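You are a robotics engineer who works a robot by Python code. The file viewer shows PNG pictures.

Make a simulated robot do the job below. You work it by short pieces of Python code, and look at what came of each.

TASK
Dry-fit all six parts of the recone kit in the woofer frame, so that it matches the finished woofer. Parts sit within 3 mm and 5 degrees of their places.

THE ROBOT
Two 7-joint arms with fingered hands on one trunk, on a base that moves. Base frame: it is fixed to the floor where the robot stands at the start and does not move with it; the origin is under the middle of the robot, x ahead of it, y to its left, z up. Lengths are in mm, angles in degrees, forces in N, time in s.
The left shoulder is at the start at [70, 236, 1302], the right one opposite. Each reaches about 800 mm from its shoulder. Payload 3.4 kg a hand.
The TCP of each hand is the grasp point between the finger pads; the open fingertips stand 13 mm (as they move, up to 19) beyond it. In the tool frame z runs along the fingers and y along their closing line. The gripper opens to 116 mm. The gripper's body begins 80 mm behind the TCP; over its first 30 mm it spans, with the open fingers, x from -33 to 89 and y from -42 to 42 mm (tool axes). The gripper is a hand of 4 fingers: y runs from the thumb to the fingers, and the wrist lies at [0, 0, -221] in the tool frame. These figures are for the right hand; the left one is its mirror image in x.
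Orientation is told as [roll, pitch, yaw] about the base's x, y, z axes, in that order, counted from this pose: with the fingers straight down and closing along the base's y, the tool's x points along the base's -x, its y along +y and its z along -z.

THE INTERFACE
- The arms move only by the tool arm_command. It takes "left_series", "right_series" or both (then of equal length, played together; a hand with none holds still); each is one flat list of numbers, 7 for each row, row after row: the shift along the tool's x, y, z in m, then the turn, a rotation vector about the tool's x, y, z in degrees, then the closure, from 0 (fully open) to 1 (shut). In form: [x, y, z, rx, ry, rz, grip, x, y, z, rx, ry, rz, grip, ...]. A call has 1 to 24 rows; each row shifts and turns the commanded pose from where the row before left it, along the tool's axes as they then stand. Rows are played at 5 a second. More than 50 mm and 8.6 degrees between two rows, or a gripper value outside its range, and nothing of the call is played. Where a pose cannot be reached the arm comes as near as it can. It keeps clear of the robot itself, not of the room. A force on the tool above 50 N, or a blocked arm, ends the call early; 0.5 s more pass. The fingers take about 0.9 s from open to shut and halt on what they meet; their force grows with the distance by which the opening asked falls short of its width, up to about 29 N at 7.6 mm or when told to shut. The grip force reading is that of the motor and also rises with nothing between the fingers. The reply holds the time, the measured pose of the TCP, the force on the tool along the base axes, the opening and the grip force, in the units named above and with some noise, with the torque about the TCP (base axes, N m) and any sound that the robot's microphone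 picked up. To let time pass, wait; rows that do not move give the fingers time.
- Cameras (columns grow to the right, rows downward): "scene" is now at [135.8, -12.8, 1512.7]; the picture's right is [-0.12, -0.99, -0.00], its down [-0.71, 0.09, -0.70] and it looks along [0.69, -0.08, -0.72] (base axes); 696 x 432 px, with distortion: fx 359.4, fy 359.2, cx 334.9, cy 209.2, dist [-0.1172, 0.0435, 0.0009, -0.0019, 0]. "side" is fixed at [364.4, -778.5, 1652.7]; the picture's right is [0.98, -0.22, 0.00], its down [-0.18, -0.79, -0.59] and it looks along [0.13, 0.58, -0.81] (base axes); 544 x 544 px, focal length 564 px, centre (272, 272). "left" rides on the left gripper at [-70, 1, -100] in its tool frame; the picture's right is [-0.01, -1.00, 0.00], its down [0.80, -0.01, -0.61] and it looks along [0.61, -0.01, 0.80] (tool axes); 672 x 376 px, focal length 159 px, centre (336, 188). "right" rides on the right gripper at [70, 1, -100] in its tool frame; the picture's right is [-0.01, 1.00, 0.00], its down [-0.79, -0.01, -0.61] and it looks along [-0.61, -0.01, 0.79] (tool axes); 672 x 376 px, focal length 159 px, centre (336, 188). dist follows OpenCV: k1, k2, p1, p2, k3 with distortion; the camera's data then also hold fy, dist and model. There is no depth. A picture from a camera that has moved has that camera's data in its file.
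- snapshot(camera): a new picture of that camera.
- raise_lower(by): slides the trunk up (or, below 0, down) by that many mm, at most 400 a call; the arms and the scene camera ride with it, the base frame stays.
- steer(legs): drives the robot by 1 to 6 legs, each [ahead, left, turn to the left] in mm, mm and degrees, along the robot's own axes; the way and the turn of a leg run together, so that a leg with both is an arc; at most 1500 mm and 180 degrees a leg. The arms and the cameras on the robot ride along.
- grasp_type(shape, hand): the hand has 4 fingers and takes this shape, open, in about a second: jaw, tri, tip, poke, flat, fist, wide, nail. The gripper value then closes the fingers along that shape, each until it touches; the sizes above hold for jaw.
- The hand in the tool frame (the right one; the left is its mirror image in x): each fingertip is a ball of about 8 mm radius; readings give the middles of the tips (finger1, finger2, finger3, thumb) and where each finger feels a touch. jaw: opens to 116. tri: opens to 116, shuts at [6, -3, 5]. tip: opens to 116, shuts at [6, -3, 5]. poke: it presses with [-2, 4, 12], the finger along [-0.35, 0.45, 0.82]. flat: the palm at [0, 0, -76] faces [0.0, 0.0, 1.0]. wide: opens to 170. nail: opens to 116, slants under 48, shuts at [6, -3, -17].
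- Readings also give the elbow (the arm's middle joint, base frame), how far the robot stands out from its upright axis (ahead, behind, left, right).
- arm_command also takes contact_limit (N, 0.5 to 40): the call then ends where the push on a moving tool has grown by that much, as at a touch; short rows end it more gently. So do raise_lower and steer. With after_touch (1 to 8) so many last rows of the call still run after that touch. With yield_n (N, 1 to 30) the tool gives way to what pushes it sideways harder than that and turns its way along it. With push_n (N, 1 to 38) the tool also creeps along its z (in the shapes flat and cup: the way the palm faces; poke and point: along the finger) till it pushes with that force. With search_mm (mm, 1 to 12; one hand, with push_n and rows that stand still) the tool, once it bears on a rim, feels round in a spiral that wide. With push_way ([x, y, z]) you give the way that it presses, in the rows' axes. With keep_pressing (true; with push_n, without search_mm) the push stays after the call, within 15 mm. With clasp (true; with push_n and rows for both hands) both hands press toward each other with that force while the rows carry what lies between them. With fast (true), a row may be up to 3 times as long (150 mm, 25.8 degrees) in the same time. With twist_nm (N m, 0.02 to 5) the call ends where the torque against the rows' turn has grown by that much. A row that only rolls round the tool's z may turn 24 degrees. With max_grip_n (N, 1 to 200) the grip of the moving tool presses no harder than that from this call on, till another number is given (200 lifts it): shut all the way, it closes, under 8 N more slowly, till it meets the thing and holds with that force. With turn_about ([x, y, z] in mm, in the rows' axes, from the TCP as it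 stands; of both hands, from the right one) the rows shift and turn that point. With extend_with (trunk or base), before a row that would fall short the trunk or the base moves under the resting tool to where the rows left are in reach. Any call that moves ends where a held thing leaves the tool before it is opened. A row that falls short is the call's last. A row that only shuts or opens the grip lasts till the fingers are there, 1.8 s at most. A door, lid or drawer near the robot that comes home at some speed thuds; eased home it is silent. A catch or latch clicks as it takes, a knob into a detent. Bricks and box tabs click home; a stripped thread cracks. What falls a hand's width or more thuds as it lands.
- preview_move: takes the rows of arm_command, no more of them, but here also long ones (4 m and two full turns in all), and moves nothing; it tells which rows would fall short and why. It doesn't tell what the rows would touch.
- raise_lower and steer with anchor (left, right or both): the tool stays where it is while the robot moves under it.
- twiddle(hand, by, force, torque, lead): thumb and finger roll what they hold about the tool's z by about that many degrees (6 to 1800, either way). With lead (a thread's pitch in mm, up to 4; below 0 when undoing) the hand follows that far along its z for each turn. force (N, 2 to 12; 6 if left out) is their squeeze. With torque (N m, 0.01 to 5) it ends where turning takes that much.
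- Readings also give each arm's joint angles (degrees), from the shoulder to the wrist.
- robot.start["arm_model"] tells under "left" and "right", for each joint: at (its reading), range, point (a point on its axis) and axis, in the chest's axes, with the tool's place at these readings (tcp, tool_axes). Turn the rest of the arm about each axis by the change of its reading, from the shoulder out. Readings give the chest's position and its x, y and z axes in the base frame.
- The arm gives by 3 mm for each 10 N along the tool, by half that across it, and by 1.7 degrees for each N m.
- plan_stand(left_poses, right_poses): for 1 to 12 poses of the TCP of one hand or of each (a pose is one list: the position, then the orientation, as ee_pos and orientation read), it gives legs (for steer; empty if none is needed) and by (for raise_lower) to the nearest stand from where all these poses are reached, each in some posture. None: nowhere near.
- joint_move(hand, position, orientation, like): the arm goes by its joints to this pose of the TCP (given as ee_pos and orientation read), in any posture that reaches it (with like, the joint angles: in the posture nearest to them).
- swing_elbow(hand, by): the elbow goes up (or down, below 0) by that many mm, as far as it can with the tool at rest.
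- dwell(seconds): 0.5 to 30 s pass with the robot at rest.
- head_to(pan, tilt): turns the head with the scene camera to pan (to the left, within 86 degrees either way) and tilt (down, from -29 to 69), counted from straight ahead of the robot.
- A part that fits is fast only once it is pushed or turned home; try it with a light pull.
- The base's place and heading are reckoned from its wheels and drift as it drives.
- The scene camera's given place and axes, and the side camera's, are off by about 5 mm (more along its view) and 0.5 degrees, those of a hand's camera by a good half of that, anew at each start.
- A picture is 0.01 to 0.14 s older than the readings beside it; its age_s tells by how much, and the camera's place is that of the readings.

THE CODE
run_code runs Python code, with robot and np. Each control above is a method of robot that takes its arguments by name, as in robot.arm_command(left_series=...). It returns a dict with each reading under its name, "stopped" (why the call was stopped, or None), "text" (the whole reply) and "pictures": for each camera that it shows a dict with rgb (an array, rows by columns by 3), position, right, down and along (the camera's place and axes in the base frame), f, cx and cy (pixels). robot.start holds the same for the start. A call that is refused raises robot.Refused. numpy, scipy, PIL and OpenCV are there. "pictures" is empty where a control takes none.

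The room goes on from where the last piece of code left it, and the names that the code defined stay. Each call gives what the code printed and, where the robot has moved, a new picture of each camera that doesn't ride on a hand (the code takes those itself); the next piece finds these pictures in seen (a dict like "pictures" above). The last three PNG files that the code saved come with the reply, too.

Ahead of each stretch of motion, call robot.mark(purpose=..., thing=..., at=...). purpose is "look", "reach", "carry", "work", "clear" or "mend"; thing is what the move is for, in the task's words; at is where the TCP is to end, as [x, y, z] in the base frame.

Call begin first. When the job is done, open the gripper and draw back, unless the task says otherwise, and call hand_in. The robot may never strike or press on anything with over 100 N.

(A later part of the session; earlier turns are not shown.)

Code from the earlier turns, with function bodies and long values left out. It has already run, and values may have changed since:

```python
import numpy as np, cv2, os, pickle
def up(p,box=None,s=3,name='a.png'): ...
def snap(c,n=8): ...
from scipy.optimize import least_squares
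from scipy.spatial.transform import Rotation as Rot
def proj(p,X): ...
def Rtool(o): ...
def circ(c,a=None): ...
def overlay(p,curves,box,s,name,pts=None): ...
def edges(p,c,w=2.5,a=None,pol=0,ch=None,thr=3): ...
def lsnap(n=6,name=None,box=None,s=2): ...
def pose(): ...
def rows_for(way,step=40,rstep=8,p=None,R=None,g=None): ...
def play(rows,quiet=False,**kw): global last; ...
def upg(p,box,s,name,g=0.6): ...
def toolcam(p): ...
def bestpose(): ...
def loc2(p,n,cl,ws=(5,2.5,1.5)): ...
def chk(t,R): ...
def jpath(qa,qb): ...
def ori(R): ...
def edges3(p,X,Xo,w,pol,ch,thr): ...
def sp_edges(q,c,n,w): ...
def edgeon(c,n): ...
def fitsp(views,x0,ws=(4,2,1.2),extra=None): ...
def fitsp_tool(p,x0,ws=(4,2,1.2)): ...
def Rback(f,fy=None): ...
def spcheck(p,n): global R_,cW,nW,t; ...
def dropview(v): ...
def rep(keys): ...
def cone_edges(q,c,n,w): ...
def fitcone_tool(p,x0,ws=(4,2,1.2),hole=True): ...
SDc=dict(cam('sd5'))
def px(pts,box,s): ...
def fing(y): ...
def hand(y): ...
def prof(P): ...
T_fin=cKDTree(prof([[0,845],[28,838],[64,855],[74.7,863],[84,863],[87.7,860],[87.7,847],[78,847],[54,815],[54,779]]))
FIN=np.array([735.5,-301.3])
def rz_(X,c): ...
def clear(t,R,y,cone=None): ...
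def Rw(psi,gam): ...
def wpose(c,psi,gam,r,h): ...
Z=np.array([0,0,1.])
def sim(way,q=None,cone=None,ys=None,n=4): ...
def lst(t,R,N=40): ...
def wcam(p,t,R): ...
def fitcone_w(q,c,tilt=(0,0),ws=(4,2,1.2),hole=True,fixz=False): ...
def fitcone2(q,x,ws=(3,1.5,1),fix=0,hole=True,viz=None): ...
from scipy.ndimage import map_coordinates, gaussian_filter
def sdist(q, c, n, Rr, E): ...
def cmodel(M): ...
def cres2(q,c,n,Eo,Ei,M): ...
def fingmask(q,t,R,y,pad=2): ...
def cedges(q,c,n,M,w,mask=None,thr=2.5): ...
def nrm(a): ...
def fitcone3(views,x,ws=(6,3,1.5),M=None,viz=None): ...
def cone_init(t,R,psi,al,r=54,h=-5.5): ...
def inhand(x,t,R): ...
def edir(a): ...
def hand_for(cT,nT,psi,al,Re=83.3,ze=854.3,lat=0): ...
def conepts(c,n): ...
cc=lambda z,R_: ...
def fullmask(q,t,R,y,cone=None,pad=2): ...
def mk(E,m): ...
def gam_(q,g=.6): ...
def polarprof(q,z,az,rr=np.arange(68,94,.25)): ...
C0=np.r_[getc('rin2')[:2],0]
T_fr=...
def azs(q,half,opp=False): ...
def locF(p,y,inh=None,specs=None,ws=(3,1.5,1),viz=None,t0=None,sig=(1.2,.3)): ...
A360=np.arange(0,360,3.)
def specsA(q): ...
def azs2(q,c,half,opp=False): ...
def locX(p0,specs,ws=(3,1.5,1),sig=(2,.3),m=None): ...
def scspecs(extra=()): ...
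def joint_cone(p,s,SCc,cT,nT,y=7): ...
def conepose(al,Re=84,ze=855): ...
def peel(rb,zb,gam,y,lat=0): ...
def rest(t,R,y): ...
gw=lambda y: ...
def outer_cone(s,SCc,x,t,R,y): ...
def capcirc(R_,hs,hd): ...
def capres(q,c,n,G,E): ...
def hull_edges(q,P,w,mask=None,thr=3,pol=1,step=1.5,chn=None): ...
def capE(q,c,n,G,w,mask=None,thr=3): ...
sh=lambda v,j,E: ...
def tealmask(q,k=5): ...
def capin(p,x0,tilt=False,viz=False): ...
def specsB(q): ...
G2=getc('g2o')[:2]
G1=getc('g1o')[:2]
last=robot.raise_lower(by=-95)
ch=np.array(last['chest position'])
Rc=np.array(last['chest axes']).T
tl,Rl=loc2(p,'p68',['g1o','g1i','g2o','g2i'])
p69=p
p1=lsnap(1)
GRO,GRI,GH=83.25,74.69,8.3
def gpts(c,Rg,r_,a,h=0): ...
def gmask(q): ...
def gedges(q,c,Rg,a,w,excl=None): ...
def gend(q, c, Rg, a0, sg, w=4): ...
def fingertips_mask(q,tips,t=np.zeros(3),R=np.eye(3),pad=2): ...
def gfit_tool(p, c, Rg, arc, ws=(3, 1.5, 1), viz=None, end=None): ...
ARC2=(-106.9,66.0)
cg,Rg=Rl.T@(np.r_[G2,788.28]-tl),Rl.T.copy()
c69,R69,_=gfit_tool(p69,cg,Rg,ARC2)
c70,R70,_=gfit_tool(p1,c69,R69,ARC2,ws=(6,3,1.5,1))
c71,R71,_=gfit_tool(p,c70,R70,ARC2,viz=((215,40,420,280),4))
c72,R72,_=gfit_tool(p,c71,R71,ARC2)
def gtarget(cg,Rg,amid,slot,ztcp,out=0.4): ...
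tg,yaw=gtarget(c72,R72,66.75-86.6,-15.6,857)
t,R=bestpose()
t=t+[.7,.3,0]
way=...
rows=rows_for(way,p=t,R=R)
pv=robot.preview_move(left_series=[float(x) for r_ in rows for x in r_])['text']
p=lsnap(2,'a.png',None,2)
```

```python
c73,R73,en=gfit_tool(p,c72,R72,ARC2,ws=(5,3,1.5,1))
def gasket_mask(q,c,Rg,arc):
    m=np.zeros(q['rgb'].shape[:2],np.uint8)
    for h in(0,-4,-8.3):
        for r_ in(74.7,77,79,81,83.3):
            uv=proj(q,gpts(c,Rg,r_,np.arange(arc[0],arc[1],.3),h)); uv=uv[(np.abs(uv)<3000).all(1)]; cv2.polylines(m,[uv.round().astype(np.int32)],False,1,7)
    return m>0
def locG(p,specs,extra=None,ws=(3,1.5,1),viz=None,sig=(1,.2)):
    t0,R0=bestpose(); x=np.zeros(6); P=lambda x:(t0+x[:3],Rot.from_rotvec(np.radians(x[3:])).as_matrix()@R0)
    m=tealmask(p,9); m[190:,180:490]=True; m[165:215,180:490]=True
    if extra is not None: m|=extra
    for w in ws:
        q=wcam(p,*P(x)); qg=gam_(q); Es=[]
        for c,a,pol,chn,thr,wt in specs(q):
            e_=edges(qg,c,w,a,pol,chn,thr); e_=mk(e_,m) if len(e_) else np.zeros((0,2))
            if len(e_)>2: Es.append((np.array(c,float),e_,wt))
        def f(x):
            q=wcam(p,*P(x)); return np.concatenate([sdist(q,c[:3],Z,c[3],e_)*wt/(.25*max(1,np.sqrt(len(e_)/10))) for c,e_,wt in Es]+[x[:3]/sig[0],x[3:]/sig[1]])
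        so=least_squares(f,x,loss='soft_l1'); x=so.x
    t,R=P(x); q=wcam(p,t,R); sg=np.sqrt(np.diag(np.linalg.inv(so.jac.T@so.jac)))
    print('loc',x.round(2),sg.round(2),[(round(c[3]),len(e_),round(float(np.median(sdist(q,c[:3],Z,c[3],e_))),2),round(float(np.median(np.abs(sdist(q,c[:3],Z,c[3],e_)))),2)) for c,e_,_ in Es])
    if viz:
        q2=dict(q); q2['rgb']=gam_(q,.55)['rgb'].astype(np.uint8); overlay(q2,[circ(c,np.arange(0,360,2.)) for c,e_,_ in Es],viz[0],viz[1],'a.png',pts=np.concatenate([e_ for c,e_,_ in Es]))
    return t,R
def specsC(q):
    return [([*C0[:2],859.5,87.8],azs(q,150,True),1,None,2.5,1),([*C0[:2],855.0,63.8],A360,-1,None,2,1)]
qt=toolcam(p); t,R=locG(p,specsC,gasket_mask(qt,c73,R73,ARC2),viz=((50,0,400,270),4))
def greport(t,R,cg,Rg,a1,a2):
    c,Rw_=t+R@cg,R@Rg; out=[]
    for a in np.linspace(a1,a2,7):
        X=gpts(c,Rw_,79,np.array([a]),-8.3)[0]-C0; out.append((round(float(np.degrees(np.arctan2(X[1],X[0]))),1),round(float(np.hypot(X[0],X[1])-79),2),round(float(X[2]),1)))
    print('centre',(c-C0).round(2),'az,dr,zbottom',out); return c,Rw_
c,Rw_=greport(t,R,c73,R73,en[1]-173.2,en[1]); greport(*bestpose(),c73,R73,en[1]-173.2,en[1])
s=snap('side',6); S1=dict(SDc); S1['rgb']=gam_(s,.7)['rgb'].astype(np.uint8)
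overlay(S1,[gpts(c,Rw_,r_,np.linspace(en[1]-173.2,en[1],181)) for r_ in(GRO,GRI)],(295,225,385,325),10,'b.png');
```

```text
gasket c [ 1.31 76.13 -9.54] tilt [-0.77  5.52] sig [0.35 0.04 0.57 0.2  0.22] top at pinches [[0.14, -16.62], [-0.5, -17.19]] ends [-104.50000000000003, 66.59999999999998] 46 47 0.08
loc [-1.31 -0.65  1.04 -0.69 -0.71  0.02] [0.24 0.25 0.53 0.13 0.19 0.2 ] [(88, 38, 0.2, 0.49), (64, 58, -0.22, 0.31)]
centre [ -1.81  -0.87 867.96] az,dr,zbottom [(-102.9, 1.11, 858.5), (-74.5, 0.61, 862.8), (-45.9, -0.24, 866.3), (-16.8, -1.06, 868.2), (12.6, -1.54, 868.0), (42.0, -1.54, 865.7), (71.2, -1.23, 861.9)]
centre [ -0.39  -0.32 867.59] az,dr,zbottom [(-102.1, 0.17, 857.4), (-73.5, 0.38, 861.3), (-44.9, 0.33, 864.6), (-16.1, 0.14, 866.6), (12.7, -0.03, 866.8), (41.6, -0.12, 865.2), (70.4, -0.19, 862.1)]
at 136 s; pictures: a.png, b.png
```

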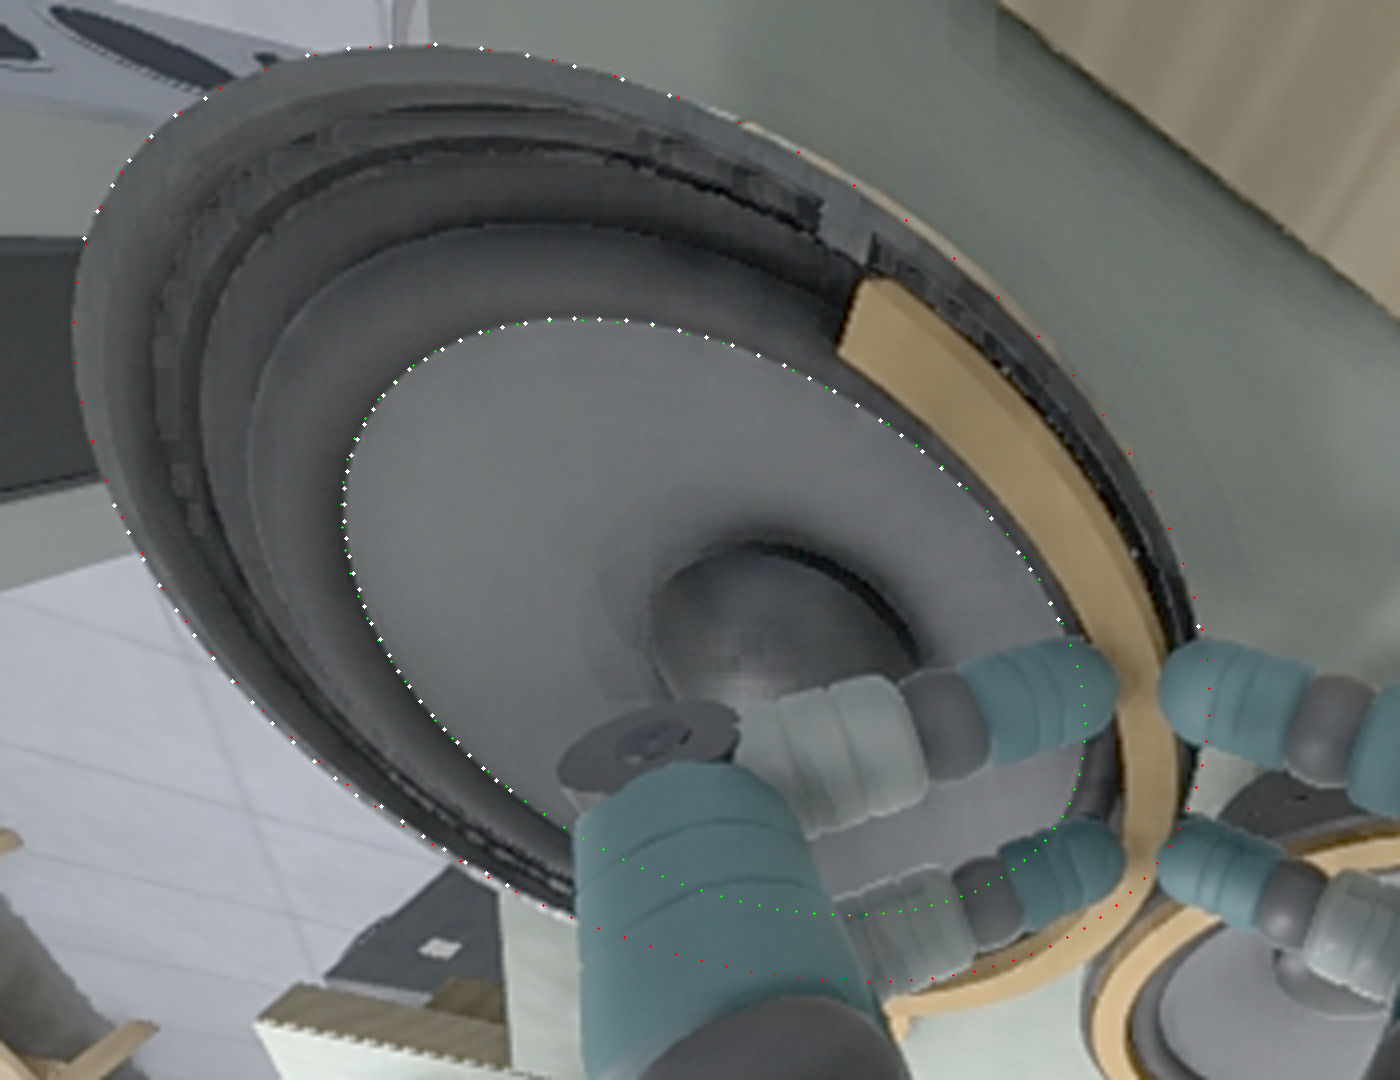

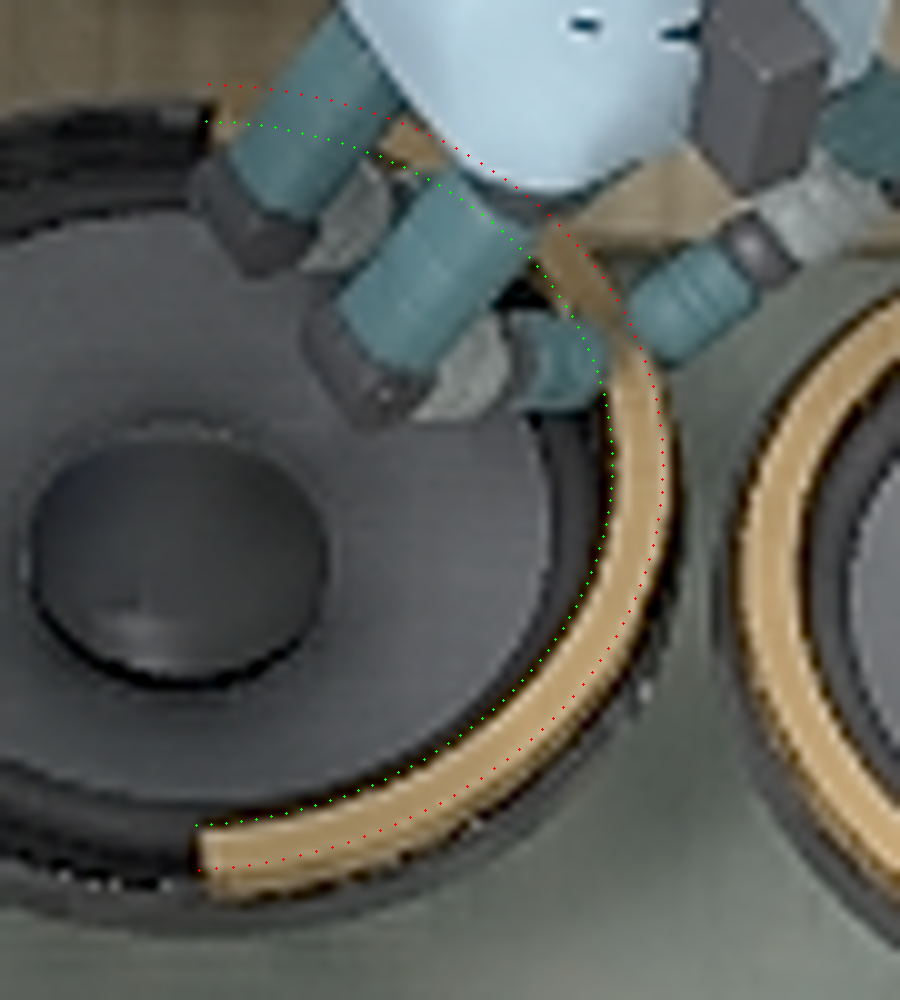

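```python
t,R=bestpose(); d=edir(-15.6)*.8+edir(74)*.3
play(rows_for([(t+d-Z*2.5,104.3,None,5),(t+d-Z*5.5,104.3,None,5)],p=t,R=R))
p=lsnap(2); c74,R74,en=gfit_tool(p,c73,R73,ARC2,ws=(5,3,1.5,1))
qt=toolcam(p); t,R=locG(p,specsC,gasket_mask(qt,c74,R74,ARC2))
c,Rw_=greport(t,R,c74,R74,en[1]-173.2,en[1]); greport(*bestpose(),c74,R74,en[1]-173.2,en[1])
s=snap('side',6); S1=dict(SDc); S1['rgb']=gam_(s,.7)['rgb'].astype(np.uint8)
overlay(S1,[gpts(C0+Z*863.1,np.eye(3),r_,np.linspace(-102.2,71,181)) for r_ in(GRO,GRI)],(295,225,385,325),10,'b.png')
upg(p,(200,20,420,270),4,'a.png',.55)
```

```text
stopped None
time 136.5
left_ee_pos [641.6, -213.4, 850.6]
left_orientation [-0.3, -0.2, 104.1]
left_wrist_force [0.5, 0.4, -0.4]
left_wrist_torque [0.02, 0.01, 0.0]
left_width 6.3
left_grasp_force 3.2
left_fingertips [[-18.6, 11.2, -17.4], [19.1, 9.2, -18.2], [18.7, -10.7, -17.8], [-18.7, -11.0, -17.8]]
left_joint angles [35.8, 60.0, -65.2, 115.8, 56.8, -79.8, -95.2]
elbow uv [ 491.  188. 1142.] chest [215.9, -328.6, 1263.9]
>> left_touch: [[-19.2, 4.2, -16.3], [20.6, 3.6, -16.8], [18.2, -5.0, -17.1], [-17.7, -4.6, -17.0]]
>> left joints allow a turn about the tool's z of: [80.0, -330.0]
LP 74 [ 624.4 -146.7  950.3] [0. 0. 0.]
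gasket c [  0.8   76.37 -13.87] tilt [-0.58  2.81] sig [0.24 0.04 0.45 0.22 0.18] top at pinches [[-0.02, -17.42], [-0.42, -17.83]] ends [-108.05000000000001, 66.09999999999998] 53 47 0.1
loc [-1.57 -0.83  1.14 -0.8  -0.43  0.02] [0.25 0.26 0.46 0.1  0.16 0.2 ] [(88, 40, 0.08, 0.44), (64, 61, -0.26, 0.47)]
centre [ -1.18   0.38 864.78] az,dr,zbottom [(-103.5, -0.15, 856.0), (-74.6, -0.5, 858.4), (-45.5, -0.78, 860.3), (-16.3, -0.88, 861.3), (12.8, -0.72, 861.1), (41.9, -0.36, 859.7), (70.8, 0.06, 857.5)]
centre [  0.48   1.05 863.91] az,dr,zbottom [(-102.5, -1.3, 854.2), (-73.3, -0.8, 856.3), (-44.3, -0.16, 858.3), (-15.5, 0.49, 859.6), (13.1, 1.03, 859.9), (41.5, 1.34, 859.1), (69.8, 1.33, 857.5)]
at 137 s; pictures: scene, side, b.png, a.png
```

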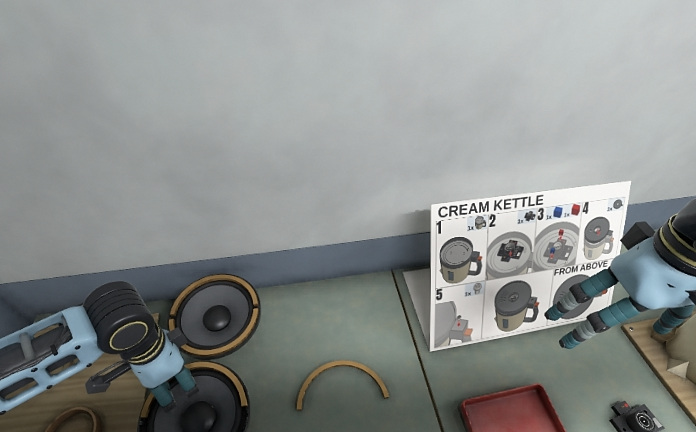

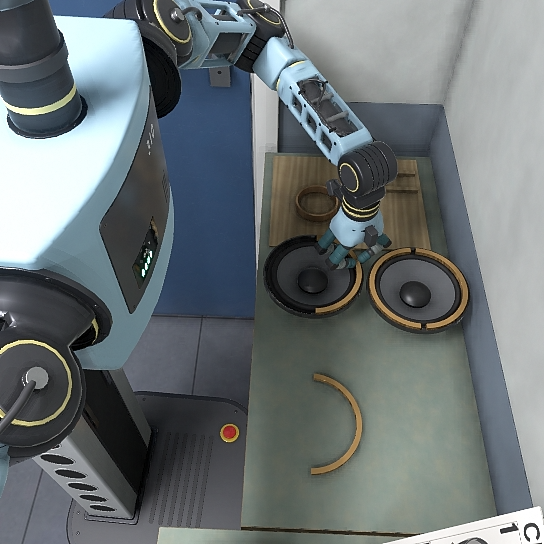

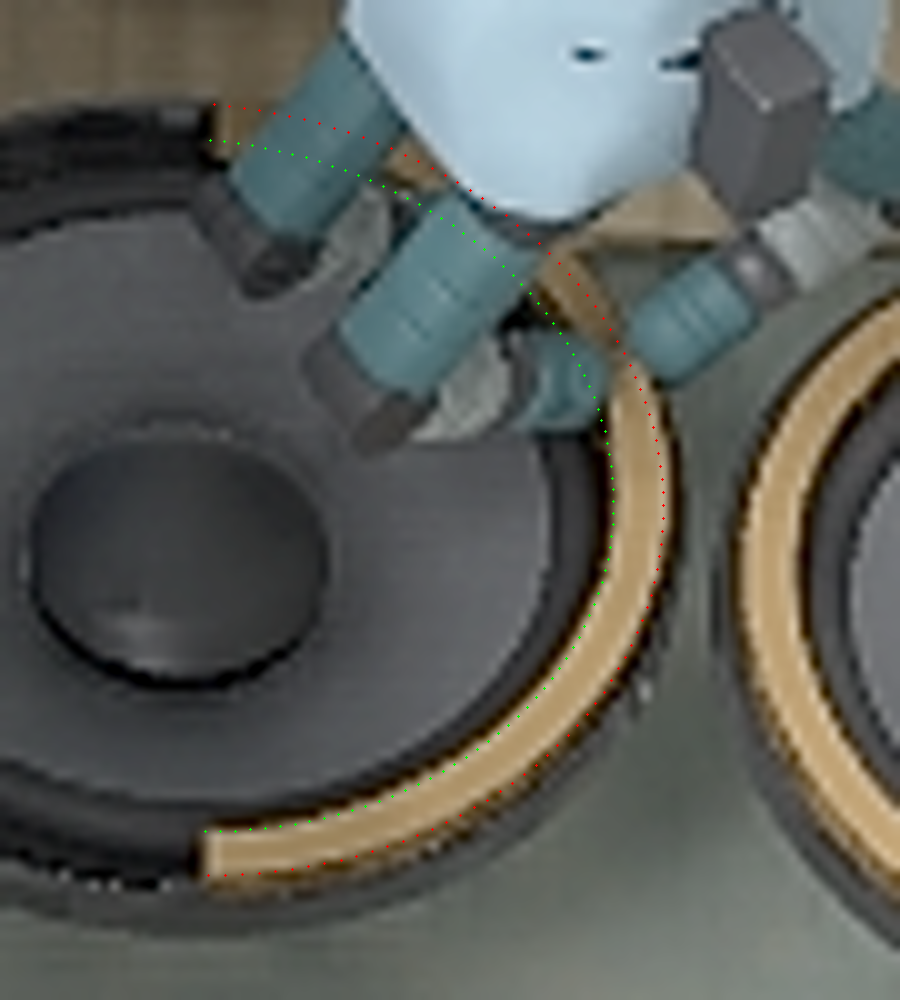

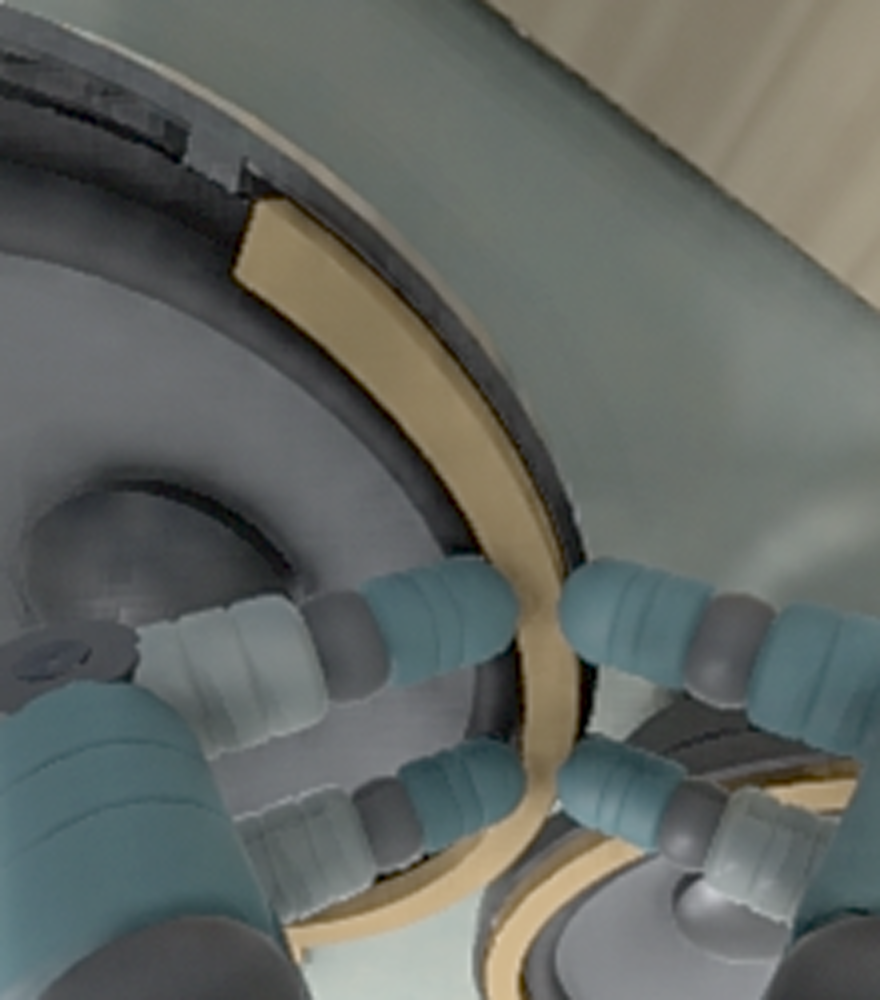

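```python
robot.mark(purpose='clear',thing='gasket half',at=[641.6,-213.4,875])
play([[0,0,-0.0008,0,0,0,0.92],[0,0,-0.001,0,0,0,0.86],[0,0,-0.004,0,0,0,0.82],[0,0,-0.016,0,0,0,0.81]])
p=lsnap(4); s=snap('side',8); sc=snap('scene',8); S1=dict(SDc); S1['rgb']=gam_(s,.7)['rgb'].astype(np.uint8)
overlay(S1,[gpts(C0+Z*863.1,np.eye(3),r_,np.linspace(-102.2,71,181)) for r_ in(GRO,GRI)],(295,225,385,325),10,'b.png')
upg(p,(200,20,420,270),4,'a.png',.55)
t,R=bestpose(); cg,Rg,en=gfit_tool(p,R.T@(C0+Z*863.1-t),R.T.copy(),(-102.2,71),ws=(4,2,1)); greport(t,R,cg,Rg,en[1]-173.2,en[1]);
```

```text
stopped None
time 138.3
left_ee_pos [640.9, -215.0, 872.9]
left_orientation [-0.4, -0.2, 104.1]
left_wrist_force [0.0, 1.4, 0.4]
left_wrist_torque [0.0, 0.0, 0.06]
left_width 22.0
left_grasp_force 0.1
left_fingertips [[-18.8, 18.8, -16.7], [18.7, 18.1, -18.0], [19.2, -18.5, -16.9], [-19.5, -19.0, -18.2]]
left_joint angles [37.3, 61.4, -63.7, 118.8, 58.9, -82.5, -94.4]
elbow uv [ 486.  191. 1150.] chest [215.8, -328.7, 1263.9]
>> left joints allow a turn about the tool's z of: [80.0, -310.0]
LP 75 [ 622.9 -147.4  971.4] [0. 0. 0.]
gasket c [-0.16 75.6   5.51] tilt [ 0.9  -1.53] sig [0.26 0.05 1.06 0.73 0.31] top at pinches [[-1.12, 7.25], [-1.0, 7.85]] ends [-100.50000000000003, 69.39999999999999] 48 43 0.11
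centre [ -0.04   1.03 866.24] az,dr,zbottom [(-104.2, -1.04, 857.5), (-74.9, -1.18, 856.5), (-45.6, -1.03, 855.9), (-16.4, -0.6, 855.8), (12.5, -0.02, 856.2), (41.3, 0.56, 857.1), (69.9, 0.98, 858.2)]
at 138 s; pictures: scene, side, b.png, a.png
```

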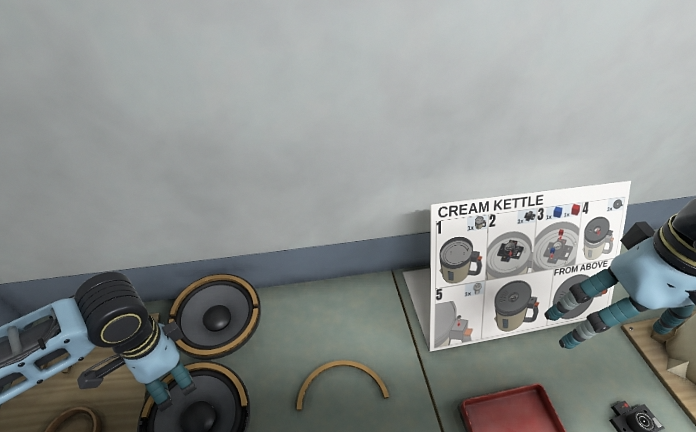

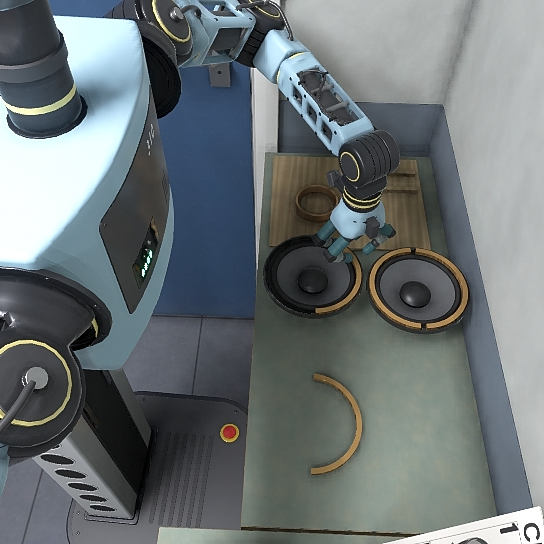

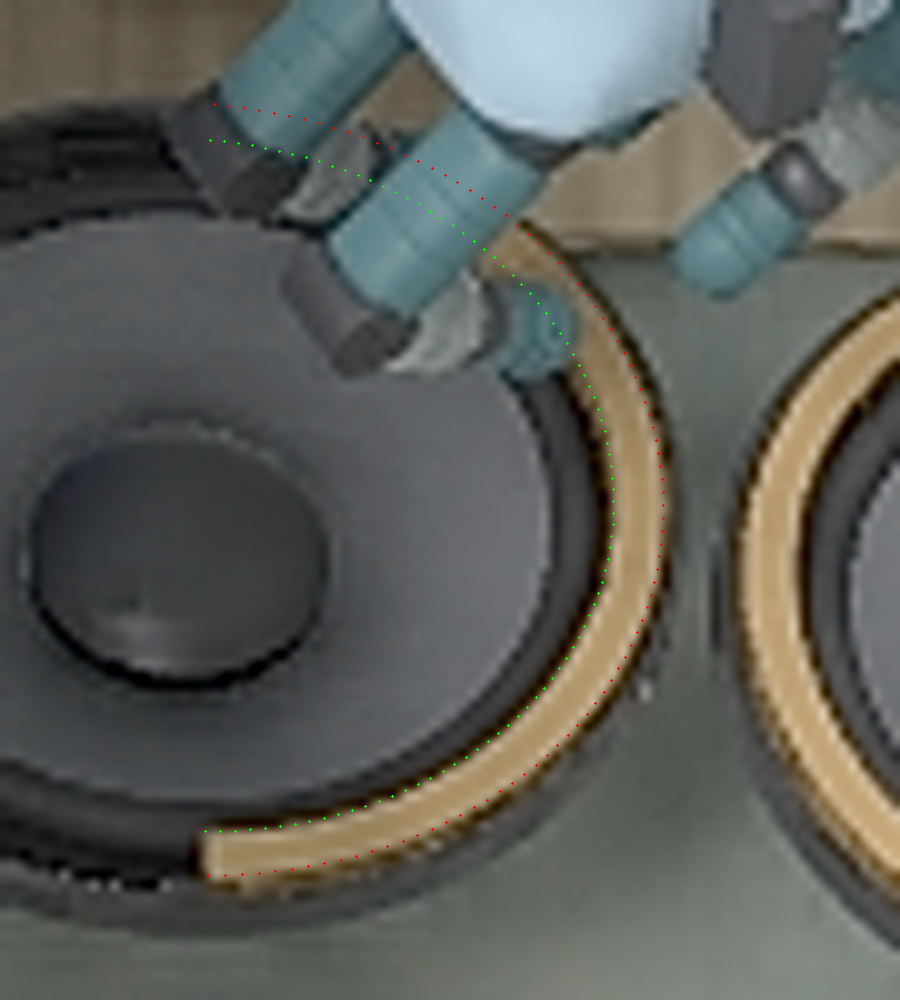

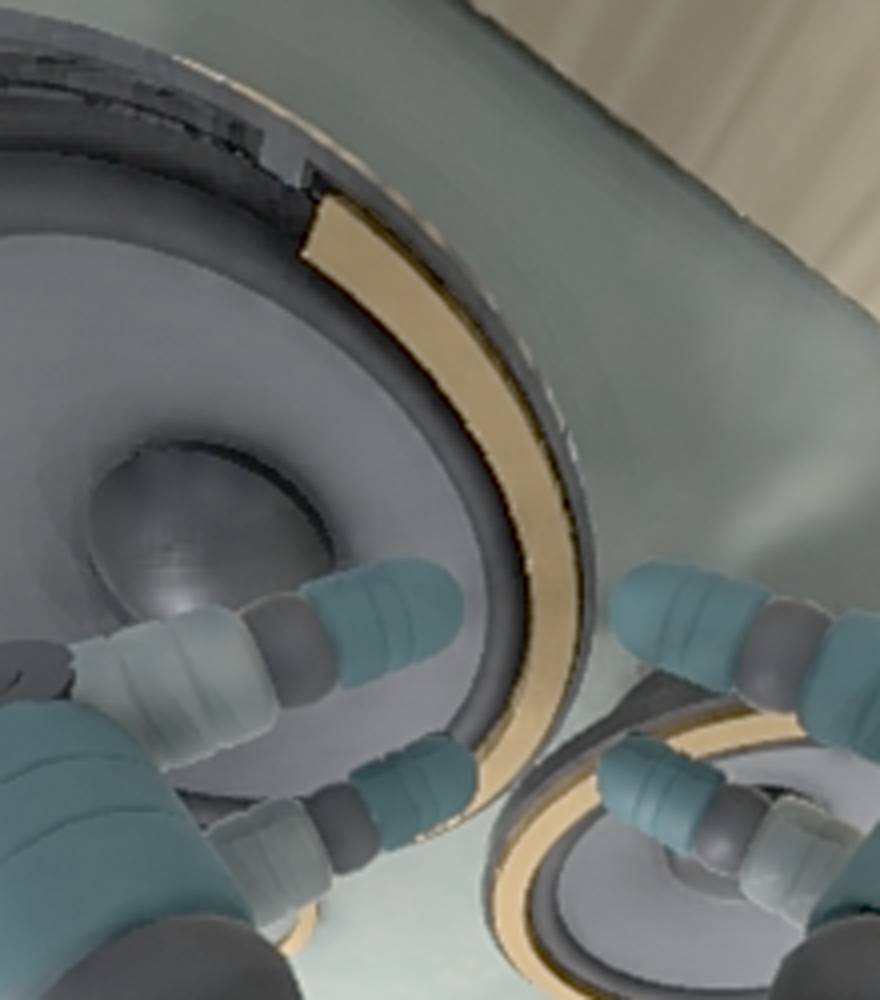

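```python
AM1=-16.6; gp1=np.r_[G1,0]+edir(AM1)*76.7; Y1=AM1+90
t,R=bestpose()
way=[(np.array([610,-360,880.]),88,None,40),(gp1+[5,28,845],76,None,42),(gp1+Z*808,Y1,None,30),(gp1+Z*790,Y1,None,20)]
rows=rows_for(way,p=t,R=R); pv=robot.preview_move(left_series=[float(x) for r_ in rows for x in r_])['text']; print(len(rows),pv)
assert pv.startswith('every row')
robot.mark(purpose='reach',thing='gasket half',at=[float(x) for x in gp1+Z*771.5])
play(rows)
p=lsnap(4,'a.png',None,2); s=snap('side',8); sc=snap('scene',8)
tl,Rl=loc2(p,'p76',['g1o','g1i']); print(tl-gp1,np.round(ori(Rl),2),bestpose()[0]-gp1)
```

```text
10 every row is in reach
left fingertips at the last pose, as now bent (base frame): [[566.0, -464.0, 808.0], [556.0, -500.0, 809.0], [592.0, -511.0, 808.0], [603.0, -475.0, 809.0]]
stopped None
time 141.0
left_ee_pos [579.1, -489.1, 790.7]
left_orientation [0.4, 0.0, 73.9]
left_wrist_force [1.1, 0.4, 0.7]
left_wrist_torque [-0.02, -0.01, 0.01]
left_width 22.0
left_grasp_force 0.0
left_fingertips [[-18.8, 18.8, -16.7], [18.7, 18.1, -18.0], [19.2, -18.5, -16.9], [-19.5, -19.0, -18.2]]
left_joint angles [46.5, 4.8, -82.2, 74.0, 47.6, -81.3, -108.9]
elbow uv [ 574.  -47. 1077.] chest [216.0, -329.7, 1263.5]
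>> left joints allow a turn about the tool's z of: [70.0, -180.0]
LP 76 [ 599.1 -421.6  889.1] [0. 0. 0.]
p76 [-0.77, 0.81, -0.82, -0.08, 0.04, -0.0] {'g1o': (23, 0.19), 'g1i': (19, 0.1)}
[  0.83623128  -1.55882495 790.36453178] [ 0.44  0.06 73.81] [  1.42700954  -1.77317655 790.008464  ]
at 141 s; pictures: scene, side, a.png
```

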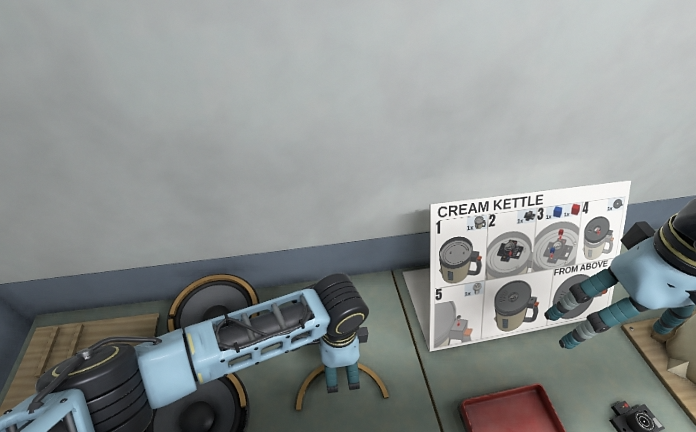

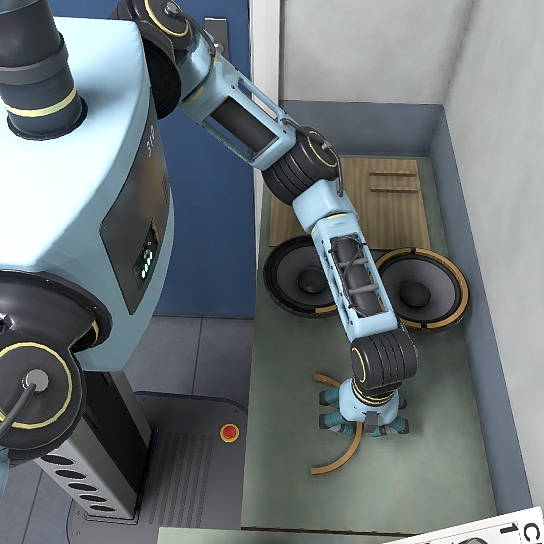

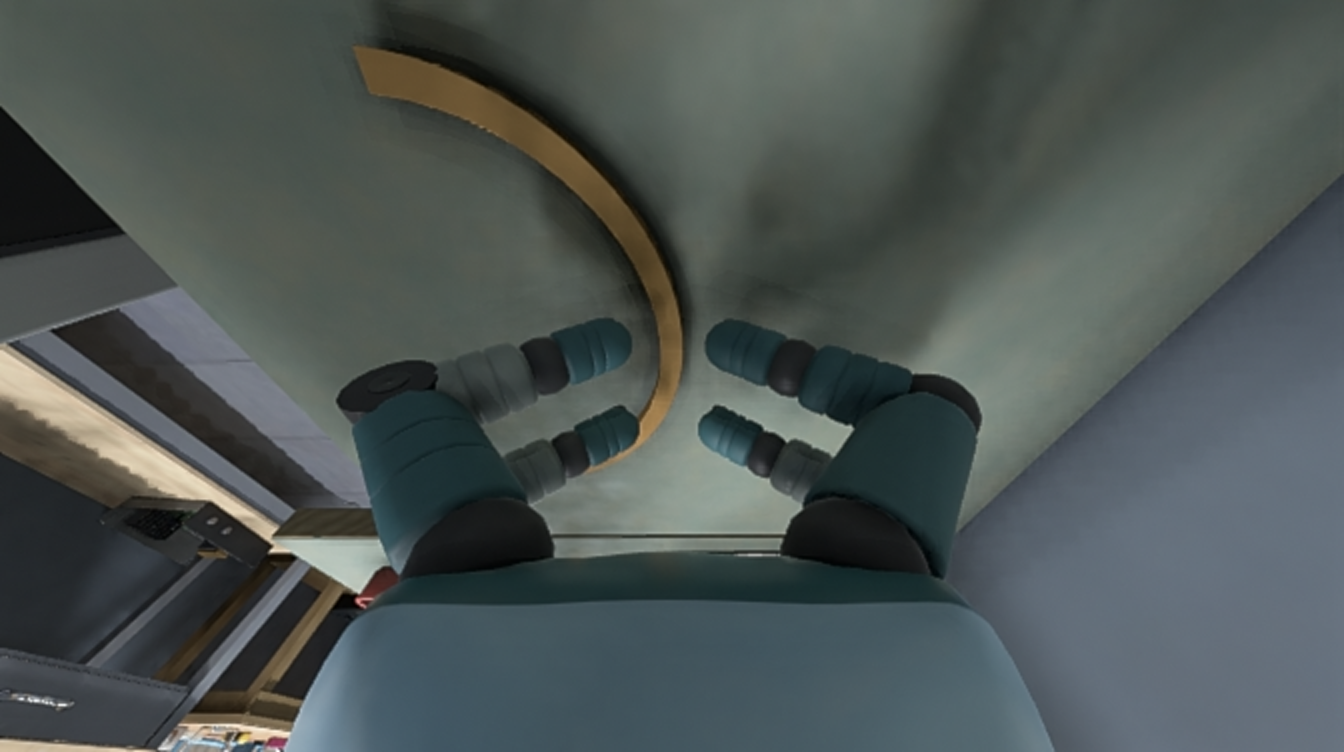

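```python
import inspect
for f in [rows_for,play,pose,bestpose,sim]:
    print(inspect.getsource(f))
print(ch,Rc)
ARC=(-103.2,70.0)
p=lsnap(6,'a.png',(0,0,672,376),2)
S1=snap('side',4); up(S1,(200,180,450,420),4,'b.png')
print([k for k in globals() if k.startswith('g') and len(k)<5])
```

```text
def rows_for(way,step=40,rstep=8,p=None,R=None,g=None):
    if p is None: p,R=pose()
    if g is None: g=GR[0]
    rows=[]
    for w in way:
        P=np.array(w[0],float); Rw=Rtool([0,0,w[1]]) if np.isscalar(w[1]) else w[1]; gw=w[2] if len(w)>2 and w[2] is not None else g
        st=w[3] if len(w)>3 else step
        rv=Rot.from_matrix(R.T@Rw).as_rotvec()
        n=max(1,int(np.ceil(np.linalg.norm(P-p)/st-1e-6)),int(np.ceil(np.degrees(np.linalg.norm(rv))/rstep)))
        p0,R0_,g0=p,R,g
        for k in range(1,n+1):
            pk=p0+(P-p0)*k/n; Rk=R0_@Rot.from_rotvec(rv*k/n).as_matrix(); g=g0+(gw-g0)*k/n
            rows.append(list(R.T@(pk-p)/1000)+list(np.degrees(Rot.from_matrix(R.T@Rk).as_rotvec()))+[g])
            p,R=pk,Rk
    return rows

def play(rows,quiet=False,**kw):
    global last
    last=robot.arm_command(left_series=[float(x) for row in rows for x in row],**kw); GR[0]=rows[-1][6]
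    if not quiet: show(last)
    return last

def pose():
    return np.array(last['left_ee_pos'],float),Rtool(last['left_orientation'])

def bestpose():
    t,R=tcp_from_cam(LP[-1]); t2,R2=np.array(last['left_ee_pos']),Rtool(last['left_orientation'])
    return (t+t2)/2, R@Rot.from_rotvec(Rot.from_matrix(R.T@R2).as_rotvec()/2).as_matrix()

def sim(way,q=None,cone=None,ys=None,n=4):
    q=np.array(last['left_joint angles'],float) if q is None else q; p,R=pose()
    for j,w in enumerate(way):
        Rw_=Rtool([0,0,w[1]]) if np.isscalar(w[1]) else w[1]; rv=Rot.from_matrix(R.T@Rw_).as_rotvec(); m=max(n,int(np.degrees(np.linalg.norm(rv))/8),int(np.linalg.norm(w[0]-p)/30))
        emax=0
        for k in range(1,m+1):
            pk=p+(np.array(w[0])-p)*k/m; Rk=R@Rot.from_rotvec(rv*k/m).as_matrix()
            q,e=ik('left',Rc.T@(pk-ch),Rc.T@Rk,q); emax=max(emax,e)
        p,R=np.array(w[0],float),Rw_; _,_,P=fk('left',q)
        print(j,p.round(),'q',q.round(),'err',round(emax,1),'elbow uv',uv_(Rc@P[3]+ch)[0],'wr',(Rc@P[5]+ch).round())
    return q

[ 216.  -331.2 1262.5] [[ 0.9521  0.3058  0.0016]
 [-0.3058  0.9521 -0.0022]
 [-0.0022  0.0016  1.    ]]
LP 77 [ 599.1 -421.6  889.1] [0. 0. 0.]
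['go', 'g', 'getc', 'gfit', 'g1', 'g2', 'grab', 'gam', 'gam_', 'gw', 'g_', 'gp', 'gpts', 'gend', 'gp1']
at 141 s; pictures: a.png, b.png
```

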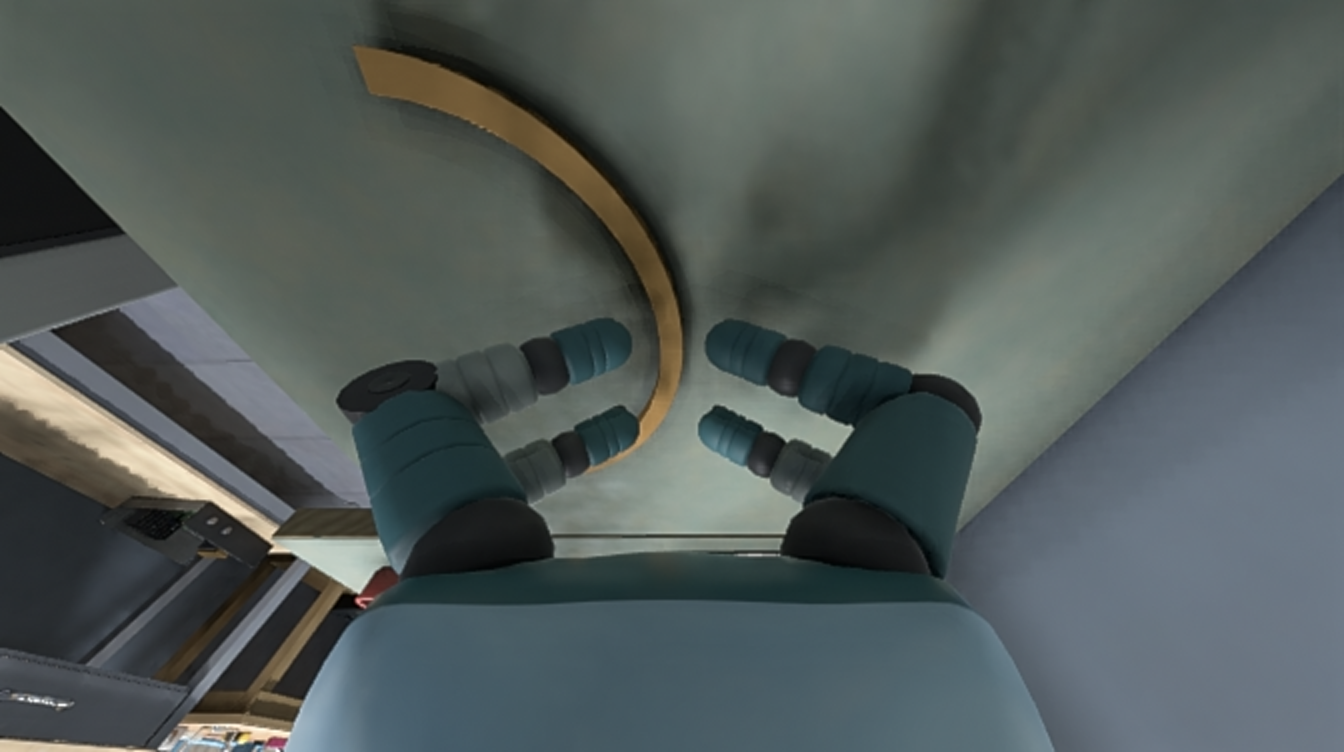

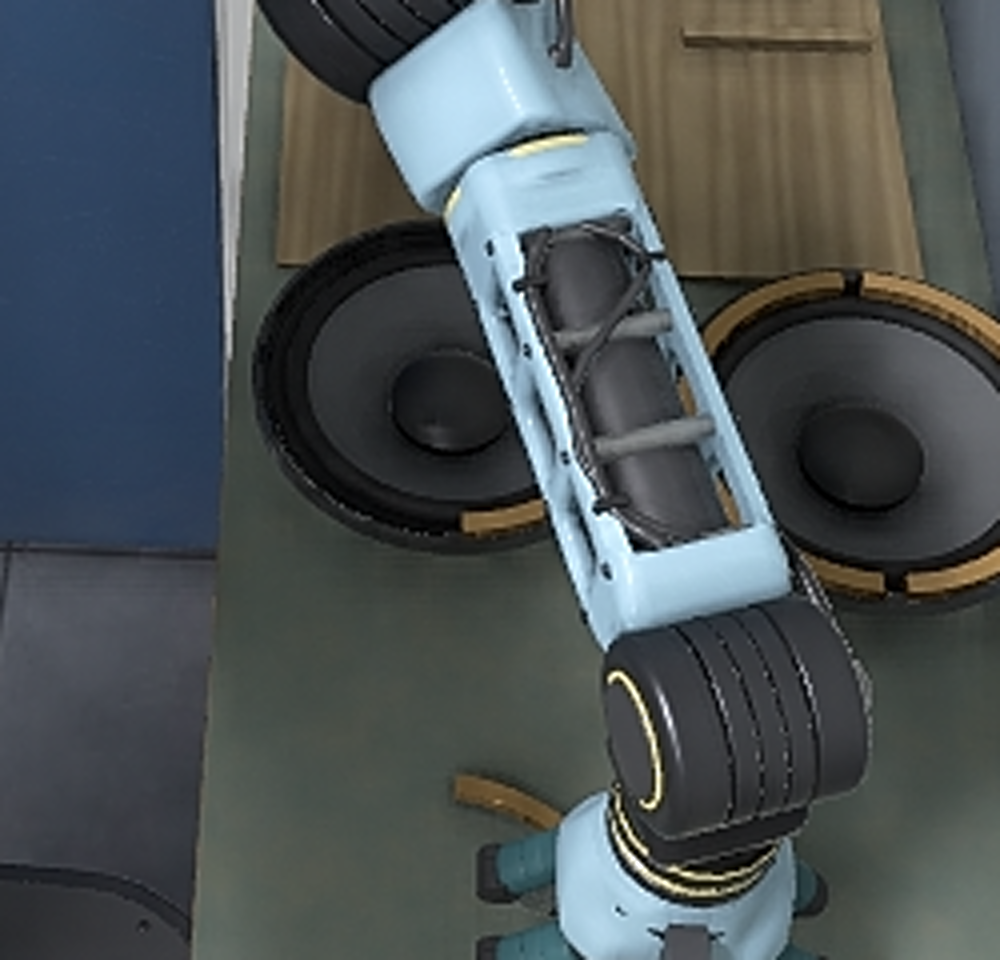

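```python
def carry_way(t0,y0,t1,y1):
    zs=[8,21,41,65,87,103,111,113,113,111,105,96]
    fx=[0,0,.02,.07,.16,.28,.42,.57,.71,.83,.93,.985,1]
    fy=[0,0,.04,.12,.23,.35,.47,.59,.71,.83,.93,.985,1]
    way=[]
    for k in range(13):
        P=t0+(t1-t0)*fx[k]; P[2]=t0[2]+zs[k] if k<12 else t1[2]
        way.append((P,y0+(y1-y0)*fy[k],1.0,200))
    return way
t0=gp1+Z*771.5; R0=Rtool([0,0,Y1]); cg_,Rg_=R0.T@(np.r_[G1,788.28]-t0),R0.T
t1,y1=gtarget(cg_,Rg_,-16.6,164.4,858); y1%=360; print(t1,y1)
way=carry_way(t0,Y1,t1,y1)
for w in way:
    R=Rtool([0,0,w[1]]); X=gpts(w[0]+R@cg_,R@Rg_,79,np.linspace(*ARC,60),-8.3)
    d=[float(T_.query(rz_(X,np.array(c)))[0].min().round(1)) for T_,c in((T_fr,C0),(T_fin,FIN))]
    print(w[0].round(),round(w[1]),d,clear(w[0],R,12))
sim([(t0,Y1)]+way);
rows=rows_for([(t0,Y1,None,200)]+way,rstep=25,p=tl,R=Rl)
pv=robot.preview_move(left_series=[float(x) for r in rows for x in r]); print(pv['text'])
```

```text
[ 493.30271566 -213.48185225  858.        ] 254.4
[ 578. -487.  780.] 73 [95.9, 130.8] {'frame': (74.7, 'cam'), 'fin': (66.4, 'cam'), 'ring': (345.2, 'cam'), 'z': 766.9, 'v': -234, 'u': 734}
[ 578. -487.  792.] 73 [88.0, 125.5] {'frame': (78.6, 'cam'), 'fin': (70.6, 'cam'), 'ring': (348.2, 'cam'), 'z': 779.9, 'v': -234, 'u': 734}
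[ 576. -482.  812.] 81 [82.8, 125.0] {'frame': (83.1, 'cam'), 'fin': (80.1, 'cam'), 'ring': (350.9, 'cam'), 'z': 799.9, 'v': -228, 'u': 732}
[ 572. -468.  836.] 95 [84.5, 129.5] {'frame': (89.7, 'cam'), 'fin': (93.5, 'up'), 'ring': (343.9, 'cam'), 'z': 823.9, 'v': -215, 'u': 727}
[ 564. -444.  858.] 115 [85.8, 130.8] {'frame': (84.7, 'up'), 'fin': (87.6, 'up'), 'ring': (335.6, 'cam'), 'z': 845.9, 'v': -198, 'u': 712}
[ 554. -411.  874.] 137 [78.0, 121.8] {'frame': (55.9, 'up'), 'fin': (85.0, 'up'), 'ring': (320.8, 'up'), 'z': 861.9, 'v': -185, 'u': 687}
[ 542. -372.  882.] 158 [58.2, 101.3] {'frame': (33.7, 'up'), 'fin': (86.1, 'up'), 'ring': (293.8, 'up'), 'z': 869.9, 'v': -170, 'u': 661}
[ 530. -331.  884.] 180 [34.9, 72.8] {'frame': (12.1, 'up'), 'fin': (94.0, 'up'), 'ring': (259.8, 'up'), 'z': 871.9, 'v': -132, 'u': 638}
[ 518. -293.  884.] 202 [33.2, 47.0] {'frame': (12.2, 'up'), 'fin': (101.4, 'lo'), 'ring': (234.2, 'up'), 'z': 871.9, 'v': -98, 'u': 625}
[ 508. -260.  882.] 224 [31.2, 51.3] {'frame': (10.1, 'up'), 'fin': (106.1, 'lo'), 'ring': (214.1, 'up'), 'z': 869.9, 'v': -74, 'u': 612}
[ 499. -233.  876.] 242 [25.2, 86.8] {'frame': (4.1, 'up'), 'fin': (116.7, 'lo'), 'ring': (195.8, 'lo'), 'z': 863.9, 'v': -56, 'u': 596}
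[ 495. -218.  868.] 252 [16.2, 111.3] {'frame': (-4.9, 'up'), 'fin': (124.8, 'lo'), 'ring': (181.8, 'lo'), 'z': 854.9, 'v': -43, 'u': 585}
[ 493. -213.  858.] 254 [8.9, 106.7] {'frame': (-4.9, 'up'), 'fin': (123.3, 'lo'), 'ring': (176.3, 'lo'), 'z': 845.4, 'v': -39, 'u': 582}
0 [ 578. -487.  772.] q [  45.    4.  -83.   70.   47.  -79. -110.] err 0.0 elbow uv [ 570.  -53. 1072.] wr [ 578. -487.  993.]
1 [ 578. -487.  780.] q [  46.    4.  -83.   72.   47.  -80. -110.] err 0.0 elbow uv [ 572.  -50. 1074.] wr [ 578. -487. 1001.]
2 [ 578. -487.  792.] q [  47.    5.  -82.   75.   47.  -82. -109.] err 0.0 elbow uv [ 575.  -46. 1077.] wr [ 578. -487. 1014.]
3 [ 576. -482.  812.] q [  47.    7.  -80.   80.   47.  -85. -101.] err 0.0 elbow uv [ 576.  -36. 1077.] wr [ 576. -482. 1034.]
4 [ 572. -468.  836.] q [ 45.  10. -77.  88.  46. -91. -85.] err 0.0 elbow uv [ 573.  -20. 1074.] wr [ 572. -468. 1058.]
5 [ 564. -444.  858.] q [ 42.  15. -72.  98.  44. -97. -65.] err 0.0 elbow uv [ 562.    3. 1065.] wr [ 564. -444. 1080.]
6 [ 554. -411.  874.] q [  36.   20.  -67.  108.   42. -102.  -44.] err 0.0 elbow uv [ 542.   29. 1054.] wr [ 554. -411. 1096.]
7 [ 542. -372.  882.] q [  29.   26.  -61.  117.   39. -106.  -24.] err 0.0 elbow uv [ 513.   57. 1043.] wr [ 542. -372. 1104.]
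8 [ 530. -331.  884.] q [  20.   32.  -55.  126.   36. -107.   -5.] err 0.0 elbow uv [ 478.   86. 1037.] wr [ 530. -331. 1106.]
9 [ 518. -293.  884.] q [  10.   37.  -49.  133.   33. -107.   13.] err 0.0 elbow uv [ 440.  112. 1038.] wr [ 518. -293. 1106.]
10 [ 508. -260.  882.] q [  -1.   41.  -41.  139.   31. -106.   30.] err 0.0 elbow uv [ 402.  133. 1043.] wr [ 508. -260. 1104.]
11 [ 499. -233.  876.] q [ -11.   44.  -33.  142.   29. -103.   44.] err 0.0 elbow uv [ 368.  148. 1054.] wr [ 499. -233. 1098.]
12 [ 495. -218.  868.] q [ -17.   44.  -29.  142.   27. -100.   50.] err 1.0 elbow uv [ 346.  152. 1059.] wr [ 496. -218. 1088.]
13 [ 493. -213.  858.] q [-20.  45. -28. 141.  26. -98.  52.] err 0.1 elbow uv [ 338.  154. 1062.] wr [ 493. -213. 1079.]
every row is in reach
left fingertips at the last pose, as now bent (base frame): [[507.0, -235.0, 875.0], [518.0, -198.0, 876.0], [481.0, -188.0, 875.0], [471.0, -225.0, 876.0]]
at 141 s; pictures: scene, side
```

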